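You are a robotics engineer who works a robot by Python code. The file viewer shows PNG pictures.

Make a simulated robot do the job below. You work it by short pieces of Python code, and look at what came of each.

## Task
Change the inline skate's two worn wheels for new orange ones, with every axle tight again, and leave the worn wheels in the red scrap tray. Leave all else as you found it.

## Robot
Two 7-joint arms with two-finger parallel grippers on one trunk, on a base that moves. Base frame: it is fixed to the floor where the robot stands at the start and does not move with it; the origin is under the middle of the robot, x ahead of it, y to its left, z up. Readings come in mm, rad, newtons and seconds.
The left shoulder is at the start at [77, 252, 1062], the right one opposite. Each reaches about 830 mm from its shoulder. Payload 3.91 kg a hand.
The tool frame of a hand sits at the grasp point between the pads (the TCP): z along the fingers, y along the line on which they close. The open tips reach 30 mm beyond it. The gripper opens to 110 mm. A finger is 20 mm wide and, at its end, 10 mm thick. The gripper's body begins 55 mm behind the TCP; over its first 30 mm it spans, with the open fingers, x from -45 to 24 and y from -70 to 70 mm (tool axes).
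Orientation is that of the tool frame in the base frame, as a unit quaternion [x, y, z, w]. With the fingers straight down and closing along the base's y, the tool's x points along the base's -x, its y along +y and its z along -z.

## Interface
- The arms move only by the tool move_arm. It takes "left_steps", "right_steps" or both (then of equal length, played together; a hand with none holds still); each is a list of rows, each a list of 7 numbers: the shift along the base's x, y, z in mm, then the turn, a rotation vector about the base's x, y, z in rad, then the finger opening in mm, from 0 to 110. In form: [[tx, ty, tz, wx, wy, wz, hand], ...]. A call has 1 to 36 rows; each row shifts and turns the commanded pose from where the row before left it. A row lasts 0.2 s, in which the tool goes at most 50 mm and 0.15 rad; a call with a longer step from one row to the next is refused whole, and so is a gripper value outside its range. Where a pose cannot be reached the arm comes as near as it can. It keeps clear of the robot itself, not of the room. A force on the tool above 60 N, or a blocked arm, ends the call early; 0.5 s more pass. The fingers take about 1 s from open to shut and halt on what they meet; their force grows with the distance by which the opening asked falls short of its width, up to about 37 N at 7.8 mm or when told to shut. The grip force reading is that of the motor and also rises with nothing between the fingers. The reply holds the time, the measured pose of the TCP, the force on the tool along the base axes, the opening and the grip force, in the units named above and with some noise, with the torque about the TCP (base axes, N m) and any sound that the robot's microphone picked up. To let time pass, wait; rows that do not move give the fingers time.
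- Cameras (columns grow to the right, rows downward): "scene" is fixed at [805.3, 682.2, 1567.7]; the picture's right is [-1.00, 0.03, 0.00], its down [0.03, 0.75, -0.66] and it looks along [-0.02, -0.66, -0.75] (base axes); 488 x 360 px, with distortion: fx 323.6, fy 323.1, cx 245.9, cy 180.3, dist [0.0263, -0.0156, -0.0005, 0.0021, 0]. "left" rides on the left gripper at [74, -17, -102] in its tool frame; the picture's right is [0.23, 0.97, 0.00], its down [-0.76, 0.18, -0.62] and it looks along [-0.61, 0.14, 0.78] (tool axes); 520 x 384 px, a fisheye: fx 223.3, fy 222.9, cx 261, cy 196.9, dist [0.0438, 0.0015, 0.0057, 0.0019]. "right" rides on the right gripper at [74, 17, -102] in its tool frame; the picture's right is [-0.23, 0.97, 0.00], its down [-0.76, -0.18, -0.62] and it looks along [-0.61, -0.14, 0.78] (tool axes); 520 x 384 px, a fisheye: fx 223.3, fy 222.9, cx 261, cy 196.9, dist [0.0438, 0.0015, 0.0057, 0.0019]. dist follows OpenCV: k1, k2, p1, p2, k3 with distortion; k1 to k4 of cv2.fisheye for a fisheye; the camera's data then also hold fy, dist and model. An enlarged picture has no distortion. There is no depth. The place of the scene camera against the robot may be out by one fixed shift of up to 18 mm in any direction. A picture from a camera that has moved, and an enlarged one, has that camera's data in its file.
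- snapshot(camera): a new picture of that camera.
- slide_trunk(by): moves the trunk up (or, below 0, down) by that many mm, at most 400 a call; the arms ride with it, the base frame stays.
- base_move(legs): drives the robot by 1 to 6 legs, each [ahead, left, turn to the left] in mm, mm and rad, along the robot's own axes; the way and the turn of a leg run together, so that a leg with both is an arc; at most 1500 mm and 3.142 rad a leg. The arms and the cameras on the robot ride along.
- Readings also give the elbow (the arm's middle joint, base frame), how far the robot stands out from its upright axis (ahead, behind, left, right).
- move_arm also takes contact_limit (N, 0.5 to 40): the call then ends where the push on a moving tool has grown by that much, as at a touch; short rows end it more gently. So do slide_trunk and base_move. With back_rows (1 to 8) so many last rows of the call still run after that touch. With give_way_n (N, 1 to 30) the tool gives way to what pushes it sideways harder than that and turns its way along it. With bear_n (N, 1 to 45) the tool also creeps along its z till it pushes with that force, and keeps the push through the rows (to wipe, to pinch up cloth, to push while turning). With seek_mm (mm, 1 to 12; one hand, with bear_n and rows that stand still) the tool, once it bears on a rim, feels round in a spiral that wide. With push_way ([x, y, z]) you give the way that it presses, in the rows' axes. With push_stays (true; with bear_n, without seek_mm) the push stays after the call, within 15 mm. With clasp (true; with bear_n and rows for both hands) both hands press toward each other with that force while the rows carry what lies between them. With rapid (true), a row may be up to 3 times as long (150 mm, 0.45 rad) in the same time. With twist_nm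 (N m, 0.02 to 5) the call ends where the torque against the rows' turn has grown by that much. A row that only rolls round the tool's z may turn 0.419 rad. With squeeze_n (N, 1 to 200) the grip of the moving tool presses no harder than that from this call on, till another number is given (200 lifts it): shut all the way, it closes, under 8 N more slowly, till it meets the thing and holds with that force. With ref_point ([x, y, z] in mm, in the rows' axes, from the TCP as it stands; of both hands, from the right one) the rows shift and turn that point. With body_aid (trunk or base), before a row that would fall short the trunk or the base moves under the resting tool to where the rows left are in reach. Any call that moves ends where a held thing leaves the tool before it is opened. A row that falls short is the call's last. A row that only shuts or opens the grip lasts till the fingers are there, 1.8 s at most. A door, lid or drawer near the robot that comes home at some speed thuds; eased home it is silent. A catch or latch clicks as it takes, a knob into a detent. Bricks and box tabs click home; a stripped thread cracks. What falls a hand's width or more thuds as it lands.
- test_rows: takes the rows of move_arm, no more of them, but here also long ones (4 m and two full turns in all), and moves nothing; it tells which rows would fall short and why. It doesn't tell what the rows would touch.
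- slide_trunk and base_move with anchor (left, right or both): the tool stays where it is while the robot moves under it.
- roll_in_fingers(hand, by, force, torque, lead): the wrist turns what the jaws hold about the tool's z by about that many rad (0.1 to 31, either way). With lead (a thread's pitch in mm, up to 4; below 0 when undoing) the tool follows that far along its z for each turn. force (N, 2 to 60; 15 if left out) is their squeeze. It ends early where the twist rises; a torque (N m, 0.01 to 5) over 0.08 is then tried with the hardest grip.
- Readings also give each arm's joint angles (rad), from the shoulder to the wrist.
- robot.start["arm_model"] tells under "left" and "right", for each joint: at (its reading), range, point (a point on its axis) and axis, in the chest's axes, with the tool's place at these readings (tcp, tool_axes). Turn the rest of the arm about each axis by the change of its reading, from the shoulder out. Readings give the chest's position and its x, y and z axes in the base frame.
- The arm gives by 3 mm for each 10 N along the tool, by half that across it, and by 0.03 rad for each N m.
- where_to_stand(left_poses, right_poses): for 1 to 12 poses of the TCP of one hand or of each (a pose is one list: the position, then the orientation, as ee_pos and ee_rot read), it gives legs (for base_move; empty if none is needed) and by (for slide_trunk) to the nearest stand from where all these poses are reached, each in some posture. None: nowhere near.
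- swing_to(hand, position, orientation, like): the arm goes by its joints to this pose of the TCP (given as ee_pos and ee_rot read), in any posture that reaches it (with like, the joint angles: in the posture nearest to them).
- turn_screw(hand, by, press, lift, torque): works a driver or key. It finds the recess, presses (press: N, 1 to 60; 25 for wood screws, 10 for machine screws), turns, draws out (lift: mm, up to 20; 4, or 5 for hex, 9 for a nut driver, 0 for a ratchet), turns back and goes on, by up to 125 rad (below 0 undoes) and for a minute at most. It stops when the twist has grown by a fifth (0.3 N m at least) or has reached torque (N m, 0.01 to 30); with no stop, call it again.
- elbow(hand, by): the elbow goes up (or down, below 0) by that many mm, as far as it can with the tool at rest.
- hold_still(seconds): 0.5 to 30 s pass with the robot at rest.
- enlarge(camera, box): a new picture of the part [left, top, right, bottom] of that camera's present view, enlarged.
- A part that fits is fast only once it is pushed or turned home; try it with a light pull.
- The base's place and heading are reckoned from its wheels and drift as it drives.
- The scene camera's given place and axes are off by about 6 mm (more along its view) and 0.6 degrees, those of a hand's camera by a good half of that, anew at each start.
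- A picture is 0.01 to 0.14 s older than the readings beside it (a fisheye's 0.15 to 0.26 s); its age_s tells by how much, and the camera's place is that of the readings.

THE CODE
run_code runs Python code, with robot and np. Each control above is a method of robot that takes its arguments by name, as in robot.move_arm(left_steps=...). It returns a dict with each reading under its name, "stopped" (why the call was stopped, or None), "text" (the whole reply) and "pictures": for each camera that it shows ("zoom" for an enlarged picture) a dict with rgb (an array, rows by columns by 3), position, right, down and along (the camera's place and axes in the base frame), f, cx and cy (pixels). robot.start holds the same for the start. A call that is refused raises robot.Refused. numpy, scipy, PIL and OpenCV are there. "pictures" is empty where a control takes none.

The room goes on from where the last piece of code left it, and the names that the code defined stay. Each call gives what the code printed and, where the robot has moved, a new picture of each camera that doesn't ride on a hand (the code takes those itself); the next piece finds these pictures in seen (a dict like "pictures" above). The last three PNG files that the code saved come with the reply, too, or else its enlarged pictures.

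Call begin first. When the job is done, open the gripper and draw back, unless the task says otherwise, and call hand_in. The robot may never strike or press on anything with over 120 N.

Request:
begin()

```text
The code runs in /workdir/runs/start0.
t: 0.0
left_ee_pos: [465.7, 73.5, 1033.8]
left_ee_rot: [0.0, 1.0, 0.0, 0.0]
left_force: [-0.1, -0.6, 0.1]
left_moment: [0.0, -0.01, 0.0]
left_width: 110.0
left_finger_force: 0.1
left_joint angles: [2.377, 0.415, -1.381, 1.744, -1.295, 1.81, -1.758]
left_elbow: [382.6, 357.0, 1143.9]
right_ee_pos: [419.1, -260.1, 1099.9]
right_ee_rot: [0.001, 1.0, 0.0, 0.001]
right_force: [-0.3, -0.4, -1.6]
right_moment: [0.0, 0.01, -0.01]
right_width: 110.1
right_finger_force: 0.1
right_joint angles: [0.188, 2.379, 0.77, 1.943, 2.34, -1.497, 0.808]
right_elbow: [186.6, -467.9, 1291.0]
trunk travel left (down, up): [-325.0, 189.0]
robot x, y, heading: [-1.0, 0.7, 0.001]
stands out: [511.0, 311.0, 424.0, 547.0]
chest position: [59.3, -0.2, 1072.6]
chest axes: [[0.8457, 0.0, -0.5337], [0.0, 1.0, 0.0], [0.5337, 0.0, 0.8457]]
at 0 s; pictures: scene
```

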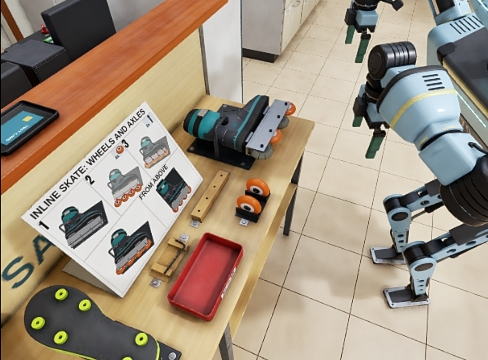

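```python
from PIL import Image
import cv2
def save(p,name,scale=1):
    im=Image.fromarray(np.asarray(p['rgb'] if isinstance(p,dict) else p).astype(np.uint8))
    if scale!=1: im=im.resize((int(im.width*scale),int(im.height*scale)),Image.LANCZOS)
    im.save(name)
r=robot.enlarge(camera='scene',box=[15,90,210,300]); print(r['text']); print({k:v for k,v in r['pictures']['zoom'].items() if k!='rgb'}, r['pictures']['zoom']['rgb'].shape)
save(r['pictures']['zoom'],'a.png')
r=robot.enlarge(camera='scene',box=[170,80,310,185]); save(r['pictures']['zoom'],'b.png')
r=robot.enlarge(camera='scene',box=[135,160,295,325]); save(r['pictures']['zoom'],'c.png')
print(robot.start.keys())
print(robot.start['arm_model'])
```

```text
1.71 times; it has an f, cx and cy of its own
{'position': array([ 805.3,  682.2, 1567.7]), 'right': array([-0.9994,  0.0347,  0.    ]), 'down': array([ 0.0261,  0.7521, -0.6585]), 'along': array([-0.0229, -0.6581, -0.7526]), 'f': 554.5, 'cx': 418.6, 'cy': 154.6, 'age_s': 0.037} (360, 488, 3)
dict_keys(['stopped', 'text', 't', 'left_ee_pos', 'left_ee_rot', 'left_force', 'left_moment', 'left_width', 'left_finger_force', 'left_joint angles', 'left_elbow', 'right_ee_pos', 'right_ee_rot', 'right_force', 'right_moment', 'right_width', 'right_finger_force', 'right_joint angles', 'right_elbow', 'trunk travel left (down, up)', 'robot x, y, heading', 'stands out', 'chest position', 'chest axes', 'pictures', 'arm_model'])
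{'left': {'at': [2.37749, 0.41469, -1.38143, 1.74289, -1.29451, 1.80938, -1.7572], 'range': [[-1.15192, 2.96706], [-0.40143, 2.56563], [-2.56563, 2.56563], [0.03491, 2.51327], [-2.86234, 2.86234], [-2.00713, 2.00713], [-3.00197, 3.00197]], 'point': [[20.0, 182.0, 0.0], [20.0, 252.0, 0.0], [83.2, 292.2, 66.0], [234.9, 359.1, 232.4], [257.0, 272.5, 283.2], [262.7, 73.1, 345.2], [292.1, 73.1, 298.7]], 'axis': [[0.0, -1.0, 0.0], [-0.722, 0.0, 0.6919], [-0.6333, -0.4028, -0.6608], [0.7616, -0.1724, -0.6247], [-0.0273, 0.9546, -0.2966], [0.8307, 0.1867, 0.5245], [-0.5339, 0.0, 0.8455]], 'slides': [False, False, False, False, False, False, False], 'tcp': [364.1, 73.1, 184.5], 'tool_axes': [[-0.8455, -0.0014, -0.5339], [-0.0012, 1.0, -0.0007], [0.5339, 0.0, -0.8455]]}, 'right': {'at': [0.18919, 2.37923, 0.76934, 1.94325, 2.34014, -1.49749, 0.80774], 'range': [[-1.15192, 2.96706], [-0.40143, 2.56563], [-2.56563, 2.56563], [0.03491, 2.51327], [-2.86234, 2.86234], [-2.00713, 2.00713], [-3.00197, 3.00197]], 'point': [[20.0, -182.0, 0.0], [20.0, -252.0, 0.0], [6.4, -321.0, 70.9], [-6.8, -466.7, 254.6], [57.3, -409.8, 311.2], [187.3, -259.4, 375.3], [216.7, -259.4, 328.8]], 'axis': [[0.0, -1.0, 0.0], [-0.9822, 0.0, -0.188], [-0.136, -0.6906, 0.7103], [-0.7766, 0.5195, 0.3564], [0.6225, 0.72, 0.3068], [0.6101, -0.6919, 0.386], [0.5345, -0.0002, -0.8452]], 'slides': [False, False, False, False, False, False, False], 'tcp': [288.9, -259.4, 214.7], 'tool_axes': [[-0.8452, 0.0012, -0.5345], [0.0011, 1.0, 0.0005], [0.5345, -0.0002, -0.8452]]}}
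at 0 s; pictures: a.png, b.png, c.png
```

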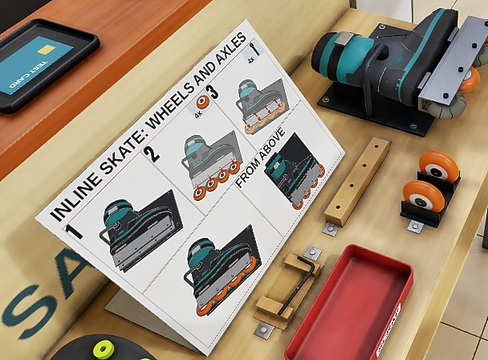

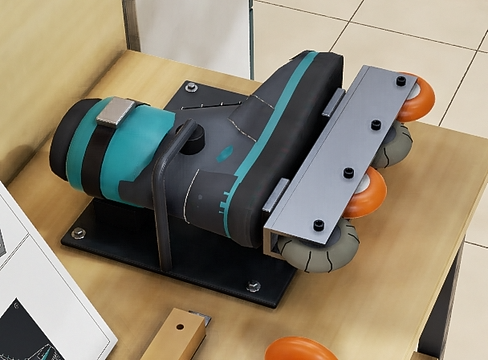

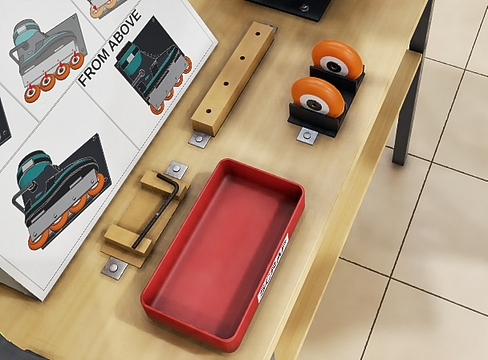

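```python
r=robot.snapshot(camera='left'); pl=r['pictures']['left']; print({k:v for k,v in pl.items() if k!='rgb'}); save(pl,'a.png',2)
r=robot.snapshot(camera='right'); pr=r['pictures']['right']; save(pr,'b.png',2)
r=robot.enlarge(camera='scene',box=[80,110,200,220]); save(r['pictures']['zoom'],'c.png',2)
print({k:v for k,v in robot.start['pictures']['scene'].items() if k!='rgb'})
```

```text
{'position': array([ 391.2,   56.4, 1137.8]), 'right': array([-2.294e-01,  9.733e-01,  3.000e-04]), 'down': array([0.7605, 0.179 , 0.6241]), 'along': array([ 0.6075,  0.1433, -0.7813]), 'f': 223.3, 'cx': 261.0, 'cy': 196.9, 'fy': 222.9, 'dist': array([0.0438, 0.0015, 0.0057, 0.0019]), 'model': 'fisheye', 'age_s': 0.223}
{'position': array([ 805.3,  682.2, 1567.7]), 'right': array([-0.9994,  0.0347,  0.    ]), 'down': array([ 0.0261,  0.7521, -0.6585]), 'along': array([-0.0229, -0.6581, -0.7526]), 'f': 323.6, 'cx': 245.9, 'cy': 180.3, 'fy': 323.1, 'dist': array([ 0.0263, -0.0156, -0.0005,  0.0021,  0.    ]), 'model': 'radial', 'age_s': 0.037}
at 0 s; pictures: a.png, b.png, c.png
```

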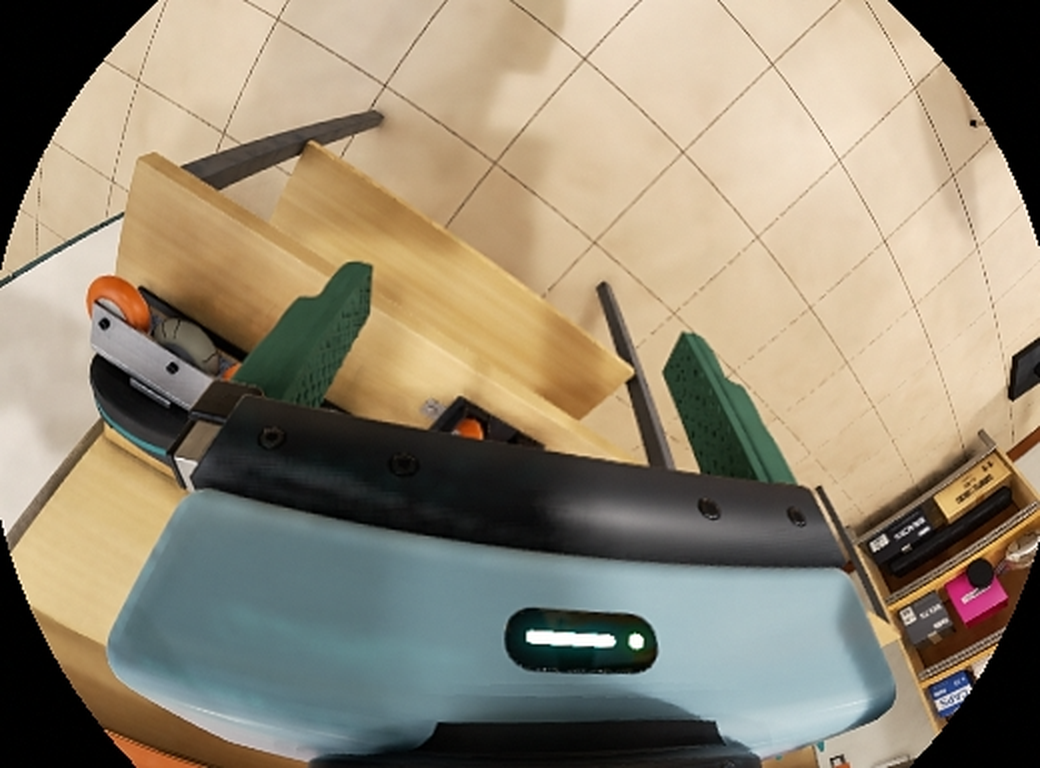

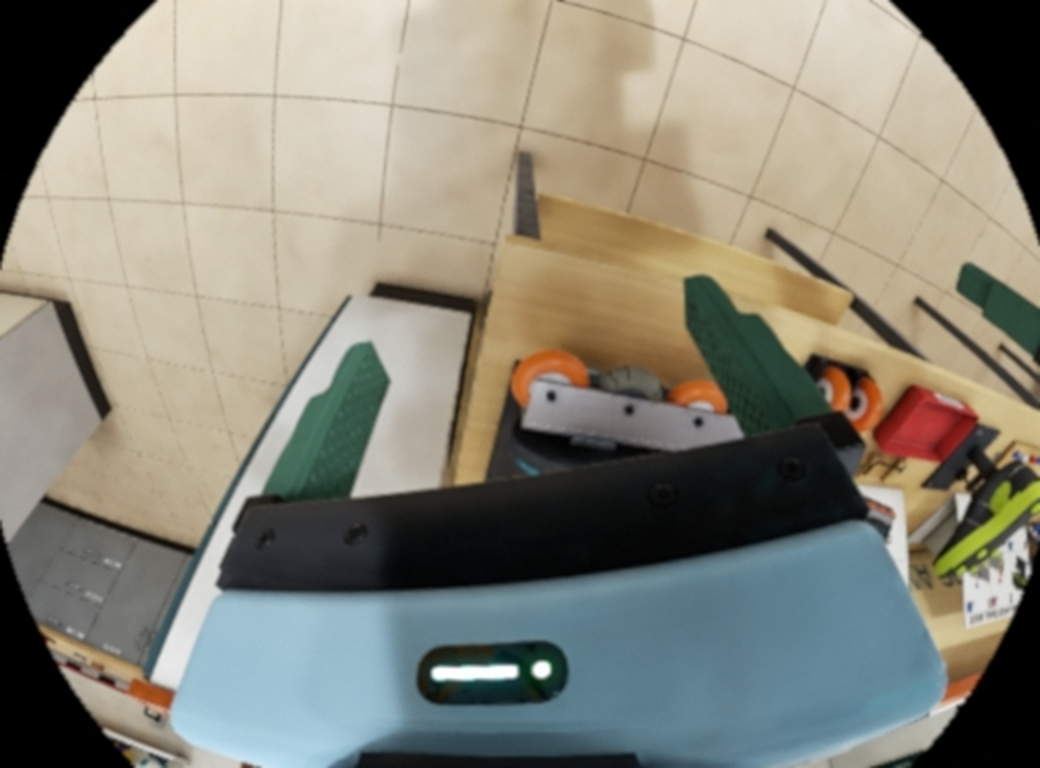

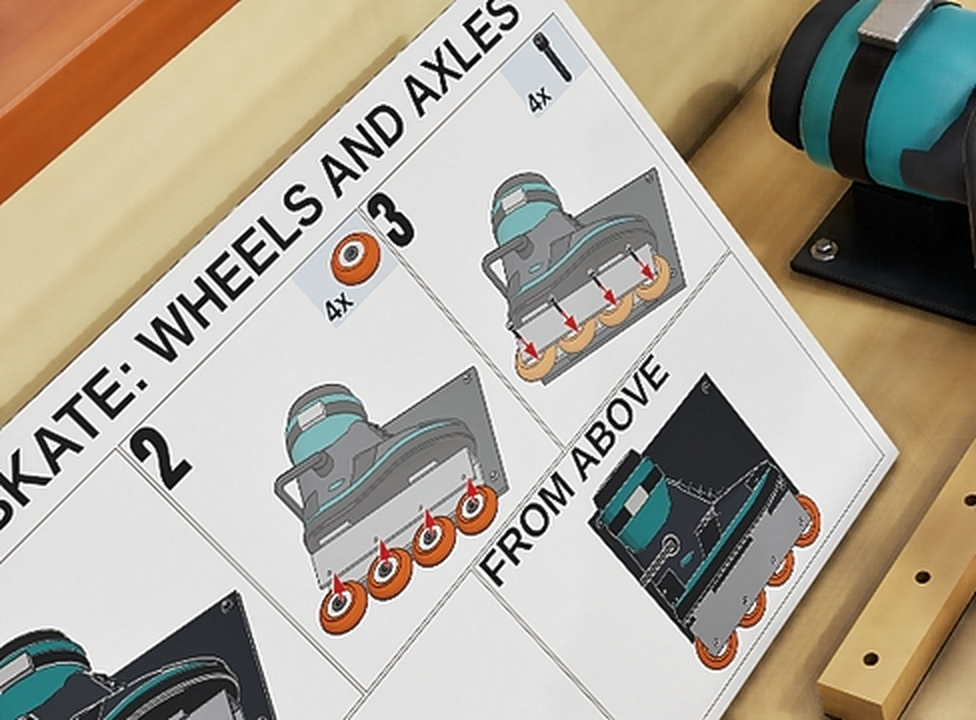

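```python
from scipy.spatial.transform import Rotation as Rot
np.set_printoptions(precision=3,suppress=True,linewidth=160)
def Kof(p): return np.array([[p['f'],0,p['cx']],[0,p.get('fy',p['f']),p['cy']],[0,0,1.]])
def Rof(p): return np.array([p['right'],p['down'],p['along']]).T
def ray(p,u,v):
    K=Kof(p); pt=np.array([[[u,v]]],float)
    m=p.get('model')
    if m=='fisheye': x,y=cv2.fisheye.undistortPoints(pt,K,np.array(p['dist'],float))[0,0]
    elif m=='radial': x,y=cv2.undistortPoints(pt,K,np.array(p['dist'],float))[0,0]
    else: x,y=(u-K[0,2])/K[0,0],(v-K[1,2])/K[1,1]
    d=Rof(p)@np.array([x,y,1.]); return np.array(p['position'],float),d/np.linalg.norm(d)
def proj(p,P):
    P=np.atleast_2d(np.array(P,float)); c=(P-p['position'])@Rof(p); K=Kof(p); m=p.get('model')
    if m=='fisheye':
        r=np.hypot(c[:,0],c[:,1]); th=np.arctan2(r,c[:,2]); k=p['dist']
        td=th*(1+k[0]*th**2+k[1]*th**4+k[2]*th**6+k[3]*th**8); s=td/np.maximum(r,1e-9)
        o=np.c_[K[0,0]*c[:,0]*s+K[0,2],K[1,1]*c[:,1]*s+K[1,2]]
    elif m=='radial':
        o=cv2.projectPoints(c,np.zeros(3),np.zeros(3),K,np.array(p['dist'],float))[0][:,0]
    else: o=np.c_[K[0,0]*c[:,0]/c[:,2]+K[0,2],K[1,1]*c[:,1]/c[:,2]+K[1,2]]
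    return o[0] if len(o)==1 else o
def onz(p,u,v,z):
    o,d=ray(p,u,v); return o+d*(z-o[2])/d[2]
def tri(obs):
    A=np.zeros((3,3));b=np.zeros(3);rs=[]
    for p,u,v in obs:
        o,d=ray(p,u,v);M=np.eye(3)-np.outer(d,d);A+=M;b+=M@o;rs.append((o,M))
    X=np.linalg.solve(A,b); return X,np.array([np.linalg.norm(M@(X-o)) for o,M in rs])
ps=robot.start['pictures']['scene']
zb=robot.enlarge(camera='scene',box=[170,80,310,185])['pictures']['zoom']
print(tri([(zb,401,80),(pl,104/2,323/2),(pr,552/2,396/2)]))
print(tri([(zb,376,124),(pl,172/2,367/2),(pr,629/2,409/2)]))
print(tri([(zb,348,172),(pr,698/2,422/2)]))
print('table corner',tri([(ps,314,122),(pl,152/2,153/2),(pr,507/2,236/2)]))
```

```text
(array([ 619.165, -283.569,  865.613]), array([11.786,  7.701,  7.581]))
(array([ 653.569, -209.908,  866.135]), array([11.306,  6.769,  7.212]))
(array([ 690.956, -134.633,  870.807]), array([8.034, 8.034]))
table corner (array([ 492.066, -297.725,  757.061]), array([21.196, 13.199,  8.369]))
at 0 s; pictures: 008_zoom.png
```

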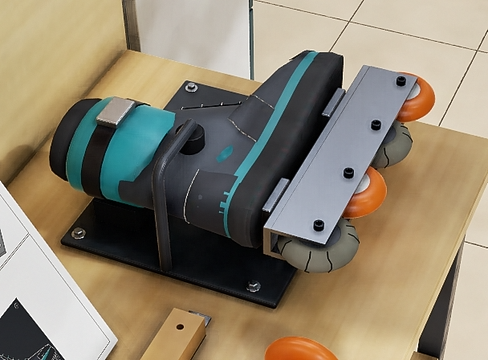

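```python
for n,(u,v,z) in dict(corner=(314,122,750),edge=(228,330,750),wheelA=(258,187,800),wheelB=(248,204,800),block0=(224,173,775),block1=(197,215,775),key0=(184,246,780),key1=(168,274,780),tray0=(206,233,780),tray1=(242,246,780),tray2=(211,320,780),tray3=(168,300,780),card0=(122,297,750),card1=(202,178,750),ax4=(261,145,866),boot=(190,122,860)).items():
    print(n,onz(ps,u,v,z))
```

```text
corner [ 499.539 -331.42   750.   ]
edge [839.853 439.974 750.   ]
wheelA [745.47  39.78 800.  ]
wheelB [778.979 104.473 800.   ]
block0 [852.757 -45.728 775.   ]
block1 [931.404 121.297 775.   ]
key0 [959.531 227.283 780.   ]
key1 [993.228 307.444 780.   ]
tray0 [901.129 187.824 780.   ]
tray1 [800.435 232.817 780.   ]
tray2 [878.379 425.46  780.   ]
tray3 [984.836 374.82  780.   ]
card0 [1109.518  351.086  750.   ]
card1 [928.345 -48.297 750.   ]
ax4 [730.747 -79.168 866.   ]
boot [ 967.163 -210.5    860.   ]
at 0 s; pictures: none, as the robot has not moved
```

```python
r=robot.base_move(legs=[[0,0,-0.415],[0,290,0],[190,0,0]]); print(r['text'])
save(robot.snapshot(camera='left')['pictures']['left'],'a.png',2)
save(robot.snapshot(camera='right')['pictures']['right'],'b.png',2)
```

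```text
t: 6.1
left_ee_pos: [750.3, 71.1, 1035.1]
left_ee_rot: [0.203, 0.979, 0.0, -0.001]
left_force: [0.1, -0.7, -0.2]
left_moment: [0.03, -0.04, 0.02]
left_width: 110.0
left_finger_force: 0.1
left_joint angles: [2.377, 0.414, -1.381, 1.744, -1.295, 1.81, -1.758]
left_elbow: [786.1, 365.1, 1145.6]
right_ee_pos: [574.5, -214.4, 1100.6]
right_ee_rot: [0.205, 0.979, 0.0, 0.001]
right_force: [-1.3, 0.9, 0.8]
right_moment: [0.0, -0.02, -0.02]
right_width: 110.1
right_finger_force: 0.0
right_joint angles: [0.188, 2.379, 0.77, 1.943, 2.34, -1.497, 0.808]
right_elbow: [280.5, -313.7, 1291.6]
trunk travel left (down, up): [-325.0, 189.0]
robot x, y, heading: [292.7, 193.6, -0.414]
stands out: [511.0, 312.0, 424.0, 547.0]
chest position: [348.5, 166.3, 1073.4]
chest axes: [[0.7758, -0.3374, -0.5332], [0.3989, 0.917, 0.0], [0.489, -0.2127, 0.846]]
at 6 s; pictures: scene, a.png, b.png
```

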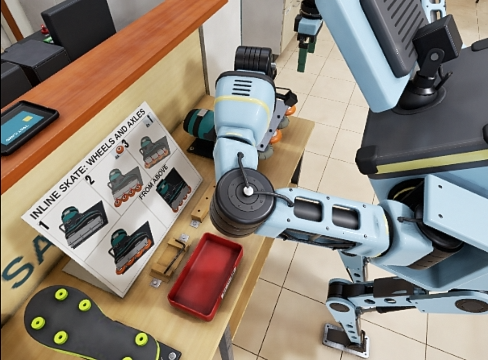

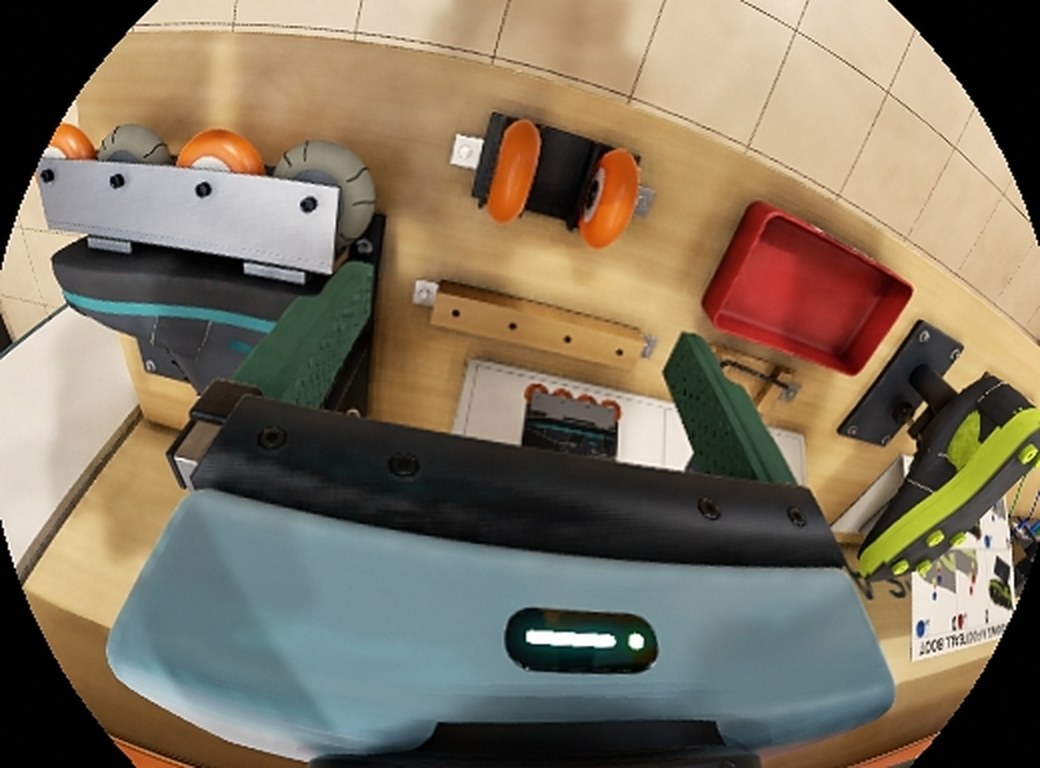

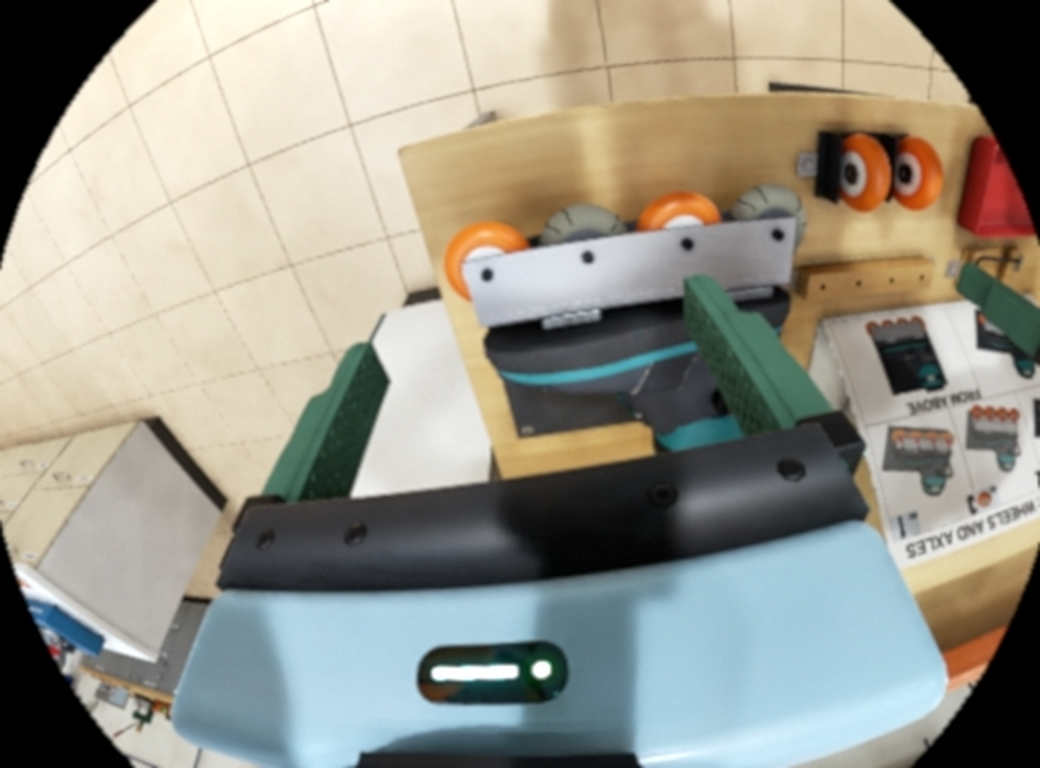

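```python
H=-0.415
RT=Rot.from_euler('z',H).as_matrix()   # table->base
def T2B(p): return RT@np.array(p,float)
def B2T(p): return RT.T@np.array(p,float)
last=r
def st():
    global last
    last=robot.hold_still(seconds=0.5); return last
def pose(h,r=None):
    r=r or last
    return B2T(r[h+'_ee_pos']), RT.T@Rot.from_quat(r[h+'_ee_rot']).as_matrix()
def show(r=None,hs=('left','right')):
    r=r or last
    for h in hs:
        p,R=pose(h,r)
        print(h,'p',p.round(1),'x',R[:,0].round(3),'z',R[:,2].round(3),'F',B2T(r[h+'_force']).round(1),'M',B2T(r[h+'_moment']).round(2),'w',r[h+'_width'],'g',r[h+'_finger_force'],'q',np.round(r[h+'_joint angles'],2),'elb',B2T(r[h+'_elbow']).round(0))
    ex=[l for l in r['text'].split('\n') if not l.startswith(('left_','right_','t:','trunk travel','robot x','stands out','chest '))]
    print('t',r['t'],'stopped',r['stopped'],ex)
def RD(yaw=0.,pitch=0.):
    # fingers down, camera on robot side; yaw about z; pitch>0 tips fingers toward hand-forward
    return Rot.from_euler('z',yaw).as_matrix()@Rot.from_euler('y',-pitch).as_matrix()@np.diag([-1.,1,-1])
W={'left':110.,'right':110.}
def rows_for(h,p,R,w,step=40,astep=0.13,p0=None,R0=None,n=None):
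    if p0 is None: p0,R0=pose(h)
    dp=T2B(np.array(p,float)-p0) if p is not None else np.zeros(3)
    dw=T2B(Rot.from_matrix(R@R0.T).as_rotvec()) if R is not None else np.zeros(3)
    n=n or max(1,int(np.ceil(max(np.linalg.norm(dp)/step,np.linalg.norm(dw)/astep))))
    return [list(map(float,np.r_[dp/n,dw/n,w]))]*n
def go(h,p=None,R=None,w=None,step=40,astep=0.13,still=0,pr=True,**kw):
    global last
    if w is not None: W[h]=float(w)
    rows=rows_for(h,p,R,W[h],step,astep)+[[0,0,0,0,0,0,W[h]]]*still
    while rows:
        last=robot.move_arm(**{h+'_steps':rows[:36]},**kw); rows=rows[36:]
        if last['stopped']: break
    if pr: show(hs=(h,))
    return last
def rel(h,d=(0,0,0),rv=(0,0,0),w=None,step=40,astep=0.13,still=0,pr=True,**kw):
    global last
    if w is not None: W[h]=float(w)
    d=T2B(d);rv=T2B(rv)
    n=max(1,int(np.ceil(max(np.linalg.norm(d)/step,np.linalg.norm(rv)/astep))))
    rows=[list(map(float,np.r_[d/n,rv/n,W[h]]))]*n+[[0,0,0,0,0,0,W[h]]]*still
    while rows:
        last=robot.move_arm(**{h+'_steps':rows[:36]},**kw); rows=rows[36:]
        if last['stopped']: break
    if pr: show(hs=(h,))
    return last
def toT(p):
    q=dict(p)
    for k in ('position','right','down','along'): q[k]=B2T(p[k])
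    return q
def snap(c): 
    q=toT(robot.snapshot(camera=c)['pictures'][c]); q['cam']=c
    if c!='scene': q['tcp']=pose(c)
    return q
def zoom(c,box):
    q=toT(robot.enlarge(camera=c,box=[float(b) for b in box])['pictures']['zoom']); q['cam']=c
    if c!='scene': q['tcp']=pose(c)
    return q
def zoomat(c,P,half=40,base=None):
    base=base or snap(c); u,v=proj(base,P); hw=half*520/384
    u=min(max(u,hw),base['rgb'].shape[1]-hw); v=min(max(v,half),base['rgb'].shape[0]-half)
    return zoom(c,[u-hw,v-half,u+hw,v+half])
st(); show()
L0=snap('left'); R0=snap('right')
z1=zoom('left',[10,40,200,180]); save(z1,'a.png',2)
z2=zoom('left',[200,40,380,200]); save(z2,'b.png',2)
print({k:v for k,v in z1.items() if k!='rgb'},z1['rgb'].shape)
for a,b in [((47,176),(487,275)),((117,181),(588,257)),((204,189),(687,244)),((309,204),(778,235)),((456,313),(823,286)),((619,352),(921,275))]:
    print(tri([(L0,a[0]/2,a[1]/2),(R0,b[0]/2,b[1]/2)]))
```

```text
left p [ 659.6  367.5 1034.4] x [-1.    -0.006  0.002] z [-0.002 -0.    -1.   ] F [ 0.4  0.6 -0.1] M [0.02 0.04 0.03] w 110.0 g 0.0 q [ 2.38  0.42 -1.38  1.74 -1.3   1.81 -1.76] elb [ 572.  651. 1146.]
right p [ 612.6   35.4 1100.4] x [-1.    -0.002 -0.002] z [ 0.002  0.    -1.   ] F [0.  0.7 0.5] M [ 0.01  0.   -0.03] w 110.1 g 0.0 q [ 0.19  2.38  0.77  1.94  2.34 -1.5   0.81] elb [ 383. -174. 1292.]
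t 6.6 stopped None []
{'position': array([ 584.051,  349.774, 1136.5  ]), 'right': array([-0.233,  0.972, -0.002]), 'down': array([0.76 , 0.183, 0.624]), 'along': array([ 0.607,  0.144, -0.782]), 'f': 251.6, 'cx': 539.4, 'cy': 539.4, 'age_s': 0.233, 'cam': 'left', 'tcp': (array([ 659.6  ,  367.542, 1034.4  ]), array([[-1.   , -0.006, -0.002],
       [-0.006,  1.   , -0.   ],
       [ 0.002, -0.   , -1.   ]]))} (520, 520, 3)
(array([669.617,  -5.067, 872.756]), array([2.777, 2.777]))
(array([671.645,  75.393, 873.275]), array([2.851, 2.851]))
(array([674.097, 155.282, 873.243]), array([3.51, 3.51]))
(array([676.23 , 235.123, 874.95 ]), array([3.62, 3.62]))
(array([773.428, 336.513, 804.157]), array([2.882, 2.882]))
(array([777.028, 484.811, 804.886]), array([2.366, 2.366]))
at 7 s; pictures: scene, a.png, b.png
```

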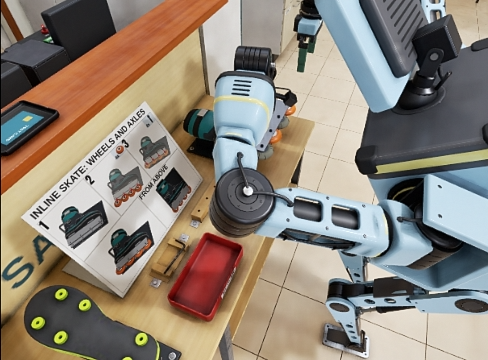

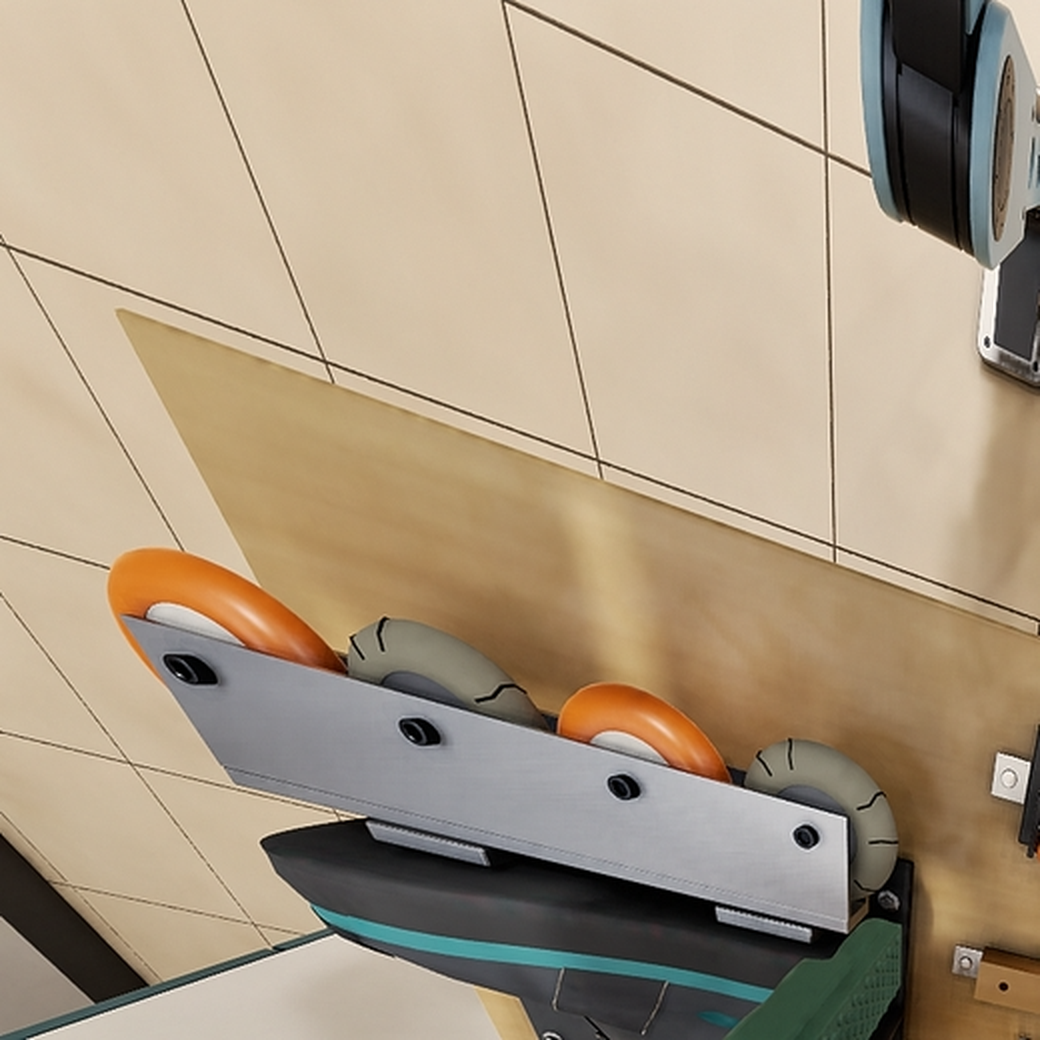

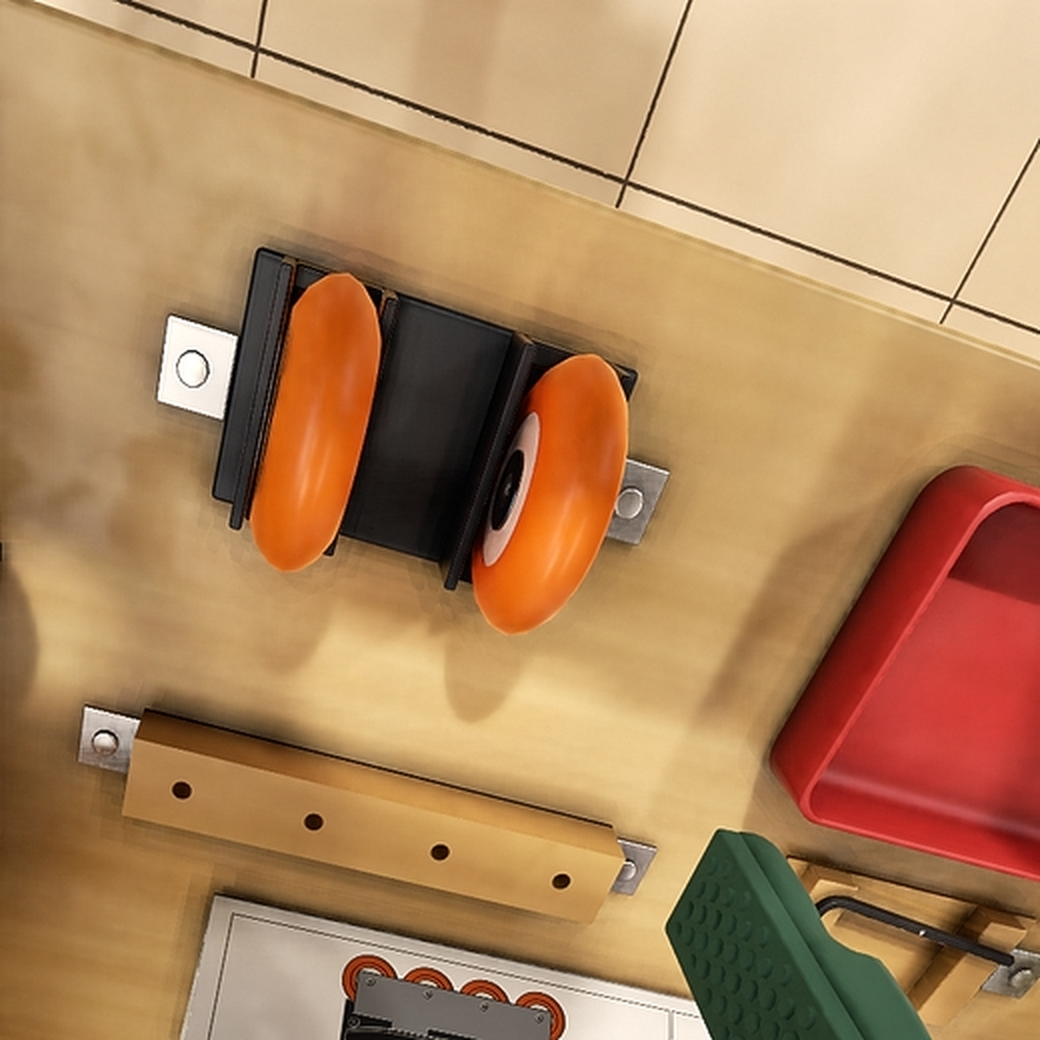

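```python
go('left',[720,620,1000],RD())
L1=snap('left'); save(L1,'a.png',2)
z3=zoomat('left',[775,620,790],45,L1); save(z3,'b.png',2)
z4=toT(robot.enlarge(camera='scene',box=[145,228,200,292])['pictures']['zoom']); save(z4,'c.png',2)
```

```text
left p [ 719.2  620.1 1001. ] x [-1.    -0.004  0.002] z [-0.002 -0.002 -1.   ] F [-0.9  1.  -0.1] M [ 0.01  0.   -0.01] w 110.0 g 0.0 q [ 2.34  0.94 -1.47  1.66 -1.42  1.82 -2.4 ] elb [ 482.  798. 1109.]
t 8.5 stopped None ["left joints allow a turn about the tool's z of: [0.524, -5.411]"]
at 8 s; pictures: scene, a.png, b.png, c.png
```

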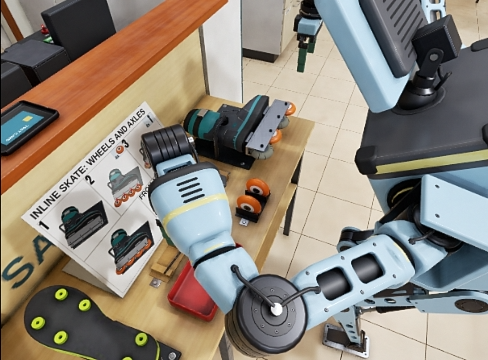

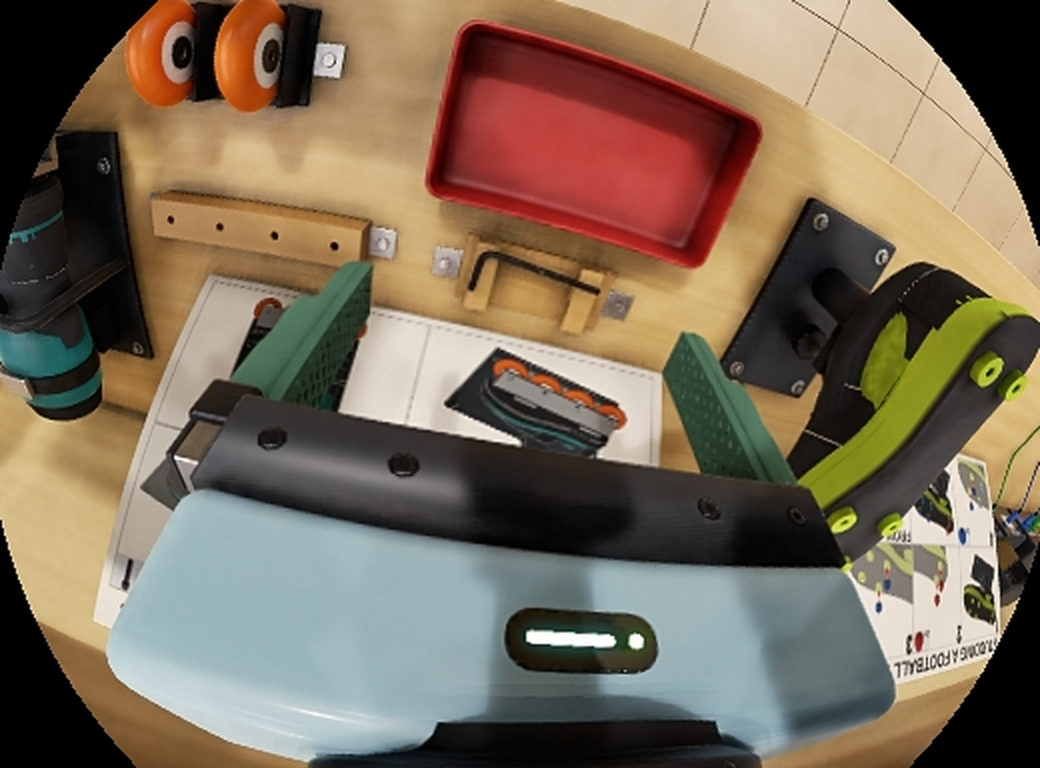

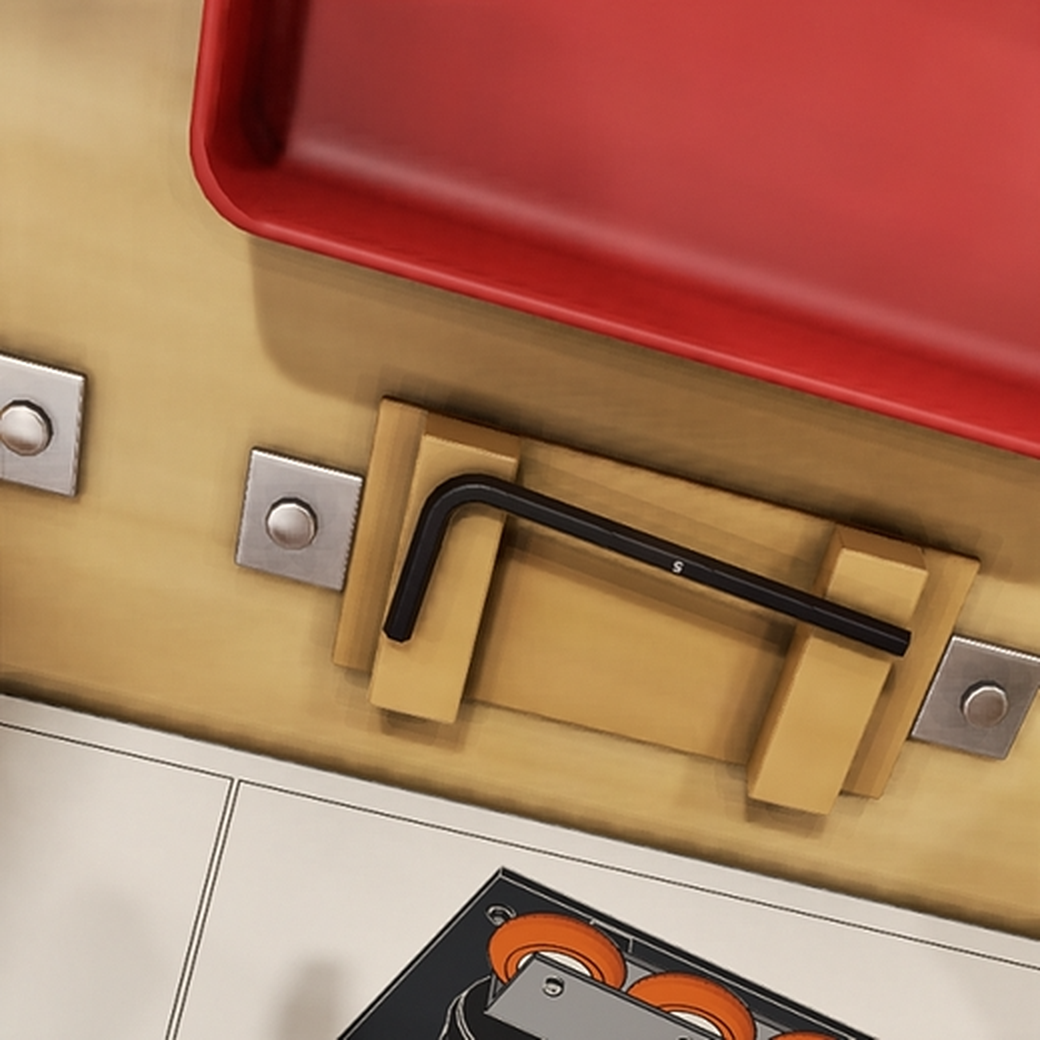

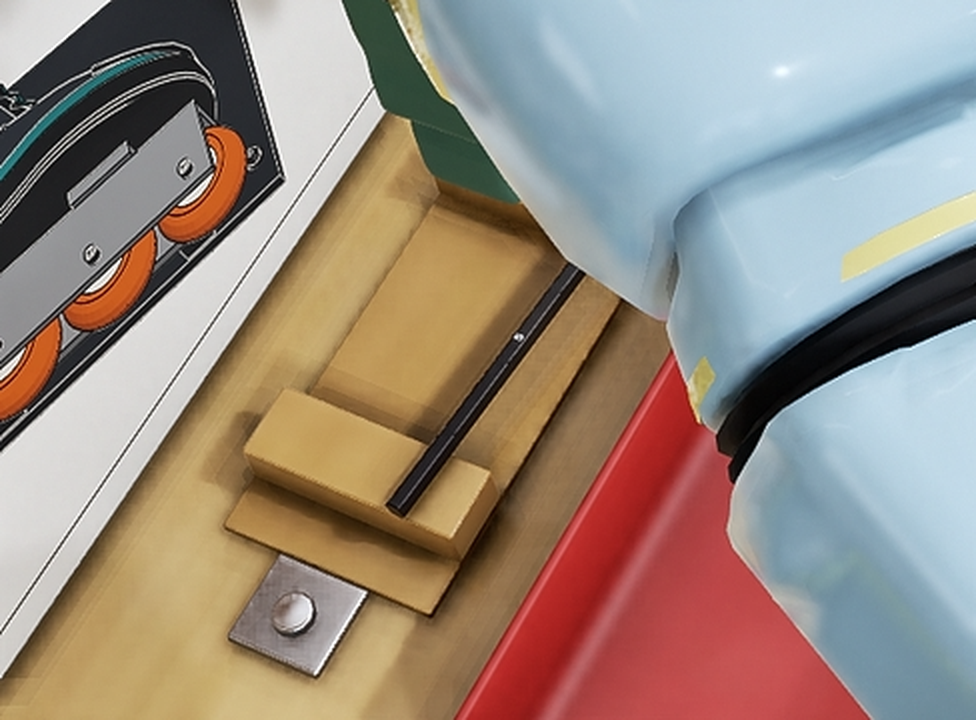

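```python
import time
from scipy import ndimage as ndi
FE={'h0':[773.4,336.5,804],'h1':[774.6,386,804],'h2':[775.8,435.5,804],'h3':[777,484.8,804],
    'a0':[669.6,-5,870],'a1':[671.6,75.4,870],'a2':[674.1,155.3,870],'a3':[676.2,235.1,870]}
FE={k:np.array(v,float) for k,v in FE.items()}
def blob(z,P,dia,tol=12):
    g=z['rgb'].astype(float).max(2); u,v=proj(z,P)
    dist=(np.array(P)-z['position'])@z['along']; rng=np.linalg.norm(np.array(P)-z['position'])
    s=z['f']/dist  # px per mm
    if not(0<u<g.shape[1] and 0<v<g.shape[0]): return None
    yy,xx=np.mgrid[:g.shape[0],:g.shape[1]]; m=np.hypot(xx-u,yy-v)<s*(dia/2+tol)*rng/dist
    hi=np.percentile(g[m],70); lo=np.percentile(g[m],0.5)
    if hi-lo<50: return None
    lab,n=ndi.label(ndi.binary_fill_holes(g<(hi+lo)/2)); best=None
    for i in np.unique(lab[m]):
        if i==0: continue
        mk=(lab==i); a=mk.sum(); ea=np.pi*(dia/2*s)**2
        if a<0.3*ea or a>4*ea*rng/dist: continue
        c=cv2.convexHull(np.argwhere(mk)[:,::-1].astype(np.int32)); M=cv2.moments(c)
        if M['m00']<=0 or a/M['m00']<0.8: continue
        cu,cv_=M['m10']/M['m00'],M['m01']/M['m00']; d=np.hypot(cu-u,cv_-v)/s
        if d<tol*rng/dist and (best is None or d<best[2]): best=(cu,cv_,d,np.sqrt(a/ea))
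    return best
OBS=[]
def visible(b,P):
    u,v=proj(b,P)
    if not(25<u<495 and 20<v<200) or np.hypot(u-261,v-197)>215: return False
    return True
def collect(c,keys=None,tol=9):
    st(); b=snap(c); out=[]
    for k in keys or FE:
        if not visible(b,FE[k]): continue
        z=zoomat(c,FE[k],24,b); q=blob(z,FE[k],6.5 if k[0]=='h' else 10.5,tol)
        if q: 
            OBS.append(dict(k=k,cam=c,z={kk:vv for kk,vv in z.items() if kk!='rgb'},uv=q[:2])); out.append((k,round(q[2],1),round(q[3],2)))
    print(out); return b
go('right',[560,-130,1100],RD(),pr=False)
t0=time.time()
go('left',[700,420,980],RD(),pr=False); b=collect('left'); print(time.time()-t0)
go('left',[690,200,1000],RD(),pr=False); b=collect('left'); save(b,'a.png',2)
z=zoomat('left',FE['a3'],24,b); save(z,'b.png',2); show()
```

```text
[('h0', np.float64(3.4), np.float64(1.03)), ('h1', np.float64(3.2), np.float64(1.02)), ('h2', np.float64(2.8), np.float64(1.01)), ('h3', np.float64(2.6), np.float64(0.99)), ('a3', np.float64(4.4), np.float64(1.35))]
13.158225059509277
[('h0', np.float64(1.2), np.float64(0.98)), ('h2', np.float64(1.0), np.float64(0.97)), ('h3', np.float64(1.1), np.float64(0.96)), ('a0', np.float64(3.0), np.float64(1.42)), ('a1', np.float64(2.1), np.float64(1.21)), ('a2', np.float64(1.1), np.float64(1.09)), ('a3', np.float64(2.0), np.float64(1.17))]
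left p [ 692.2  199.5 1000.7] x [-1.    -0.006 -0.   ] z [ 0.    -0.002 -1.   ] F [0.1 0.  0. ] M [0.   0.   0.02] w 110.0 g 0.1 q [ 2.38 -0.09 -1.48  1.22 -1.37  1.71 -1.81] elb [ 589.  489. 1140.]
right p [ 559.9 -131.1 1098.9] x [-1.    -0.002 -0.002] z [ 0.002  0.    -1.   ] F [-0.3 -0.5 -0.3] M [ 0.03  0.   -0.01] w 110.1 g 0.0 q [ 0.53  1.92  0.54  1.96  2.1  -1.87  0.57] elb [ 303. -268. 1186.]
t 14.6 stopped None []
at 15 s; pictures: scene, a.png, b.png
```

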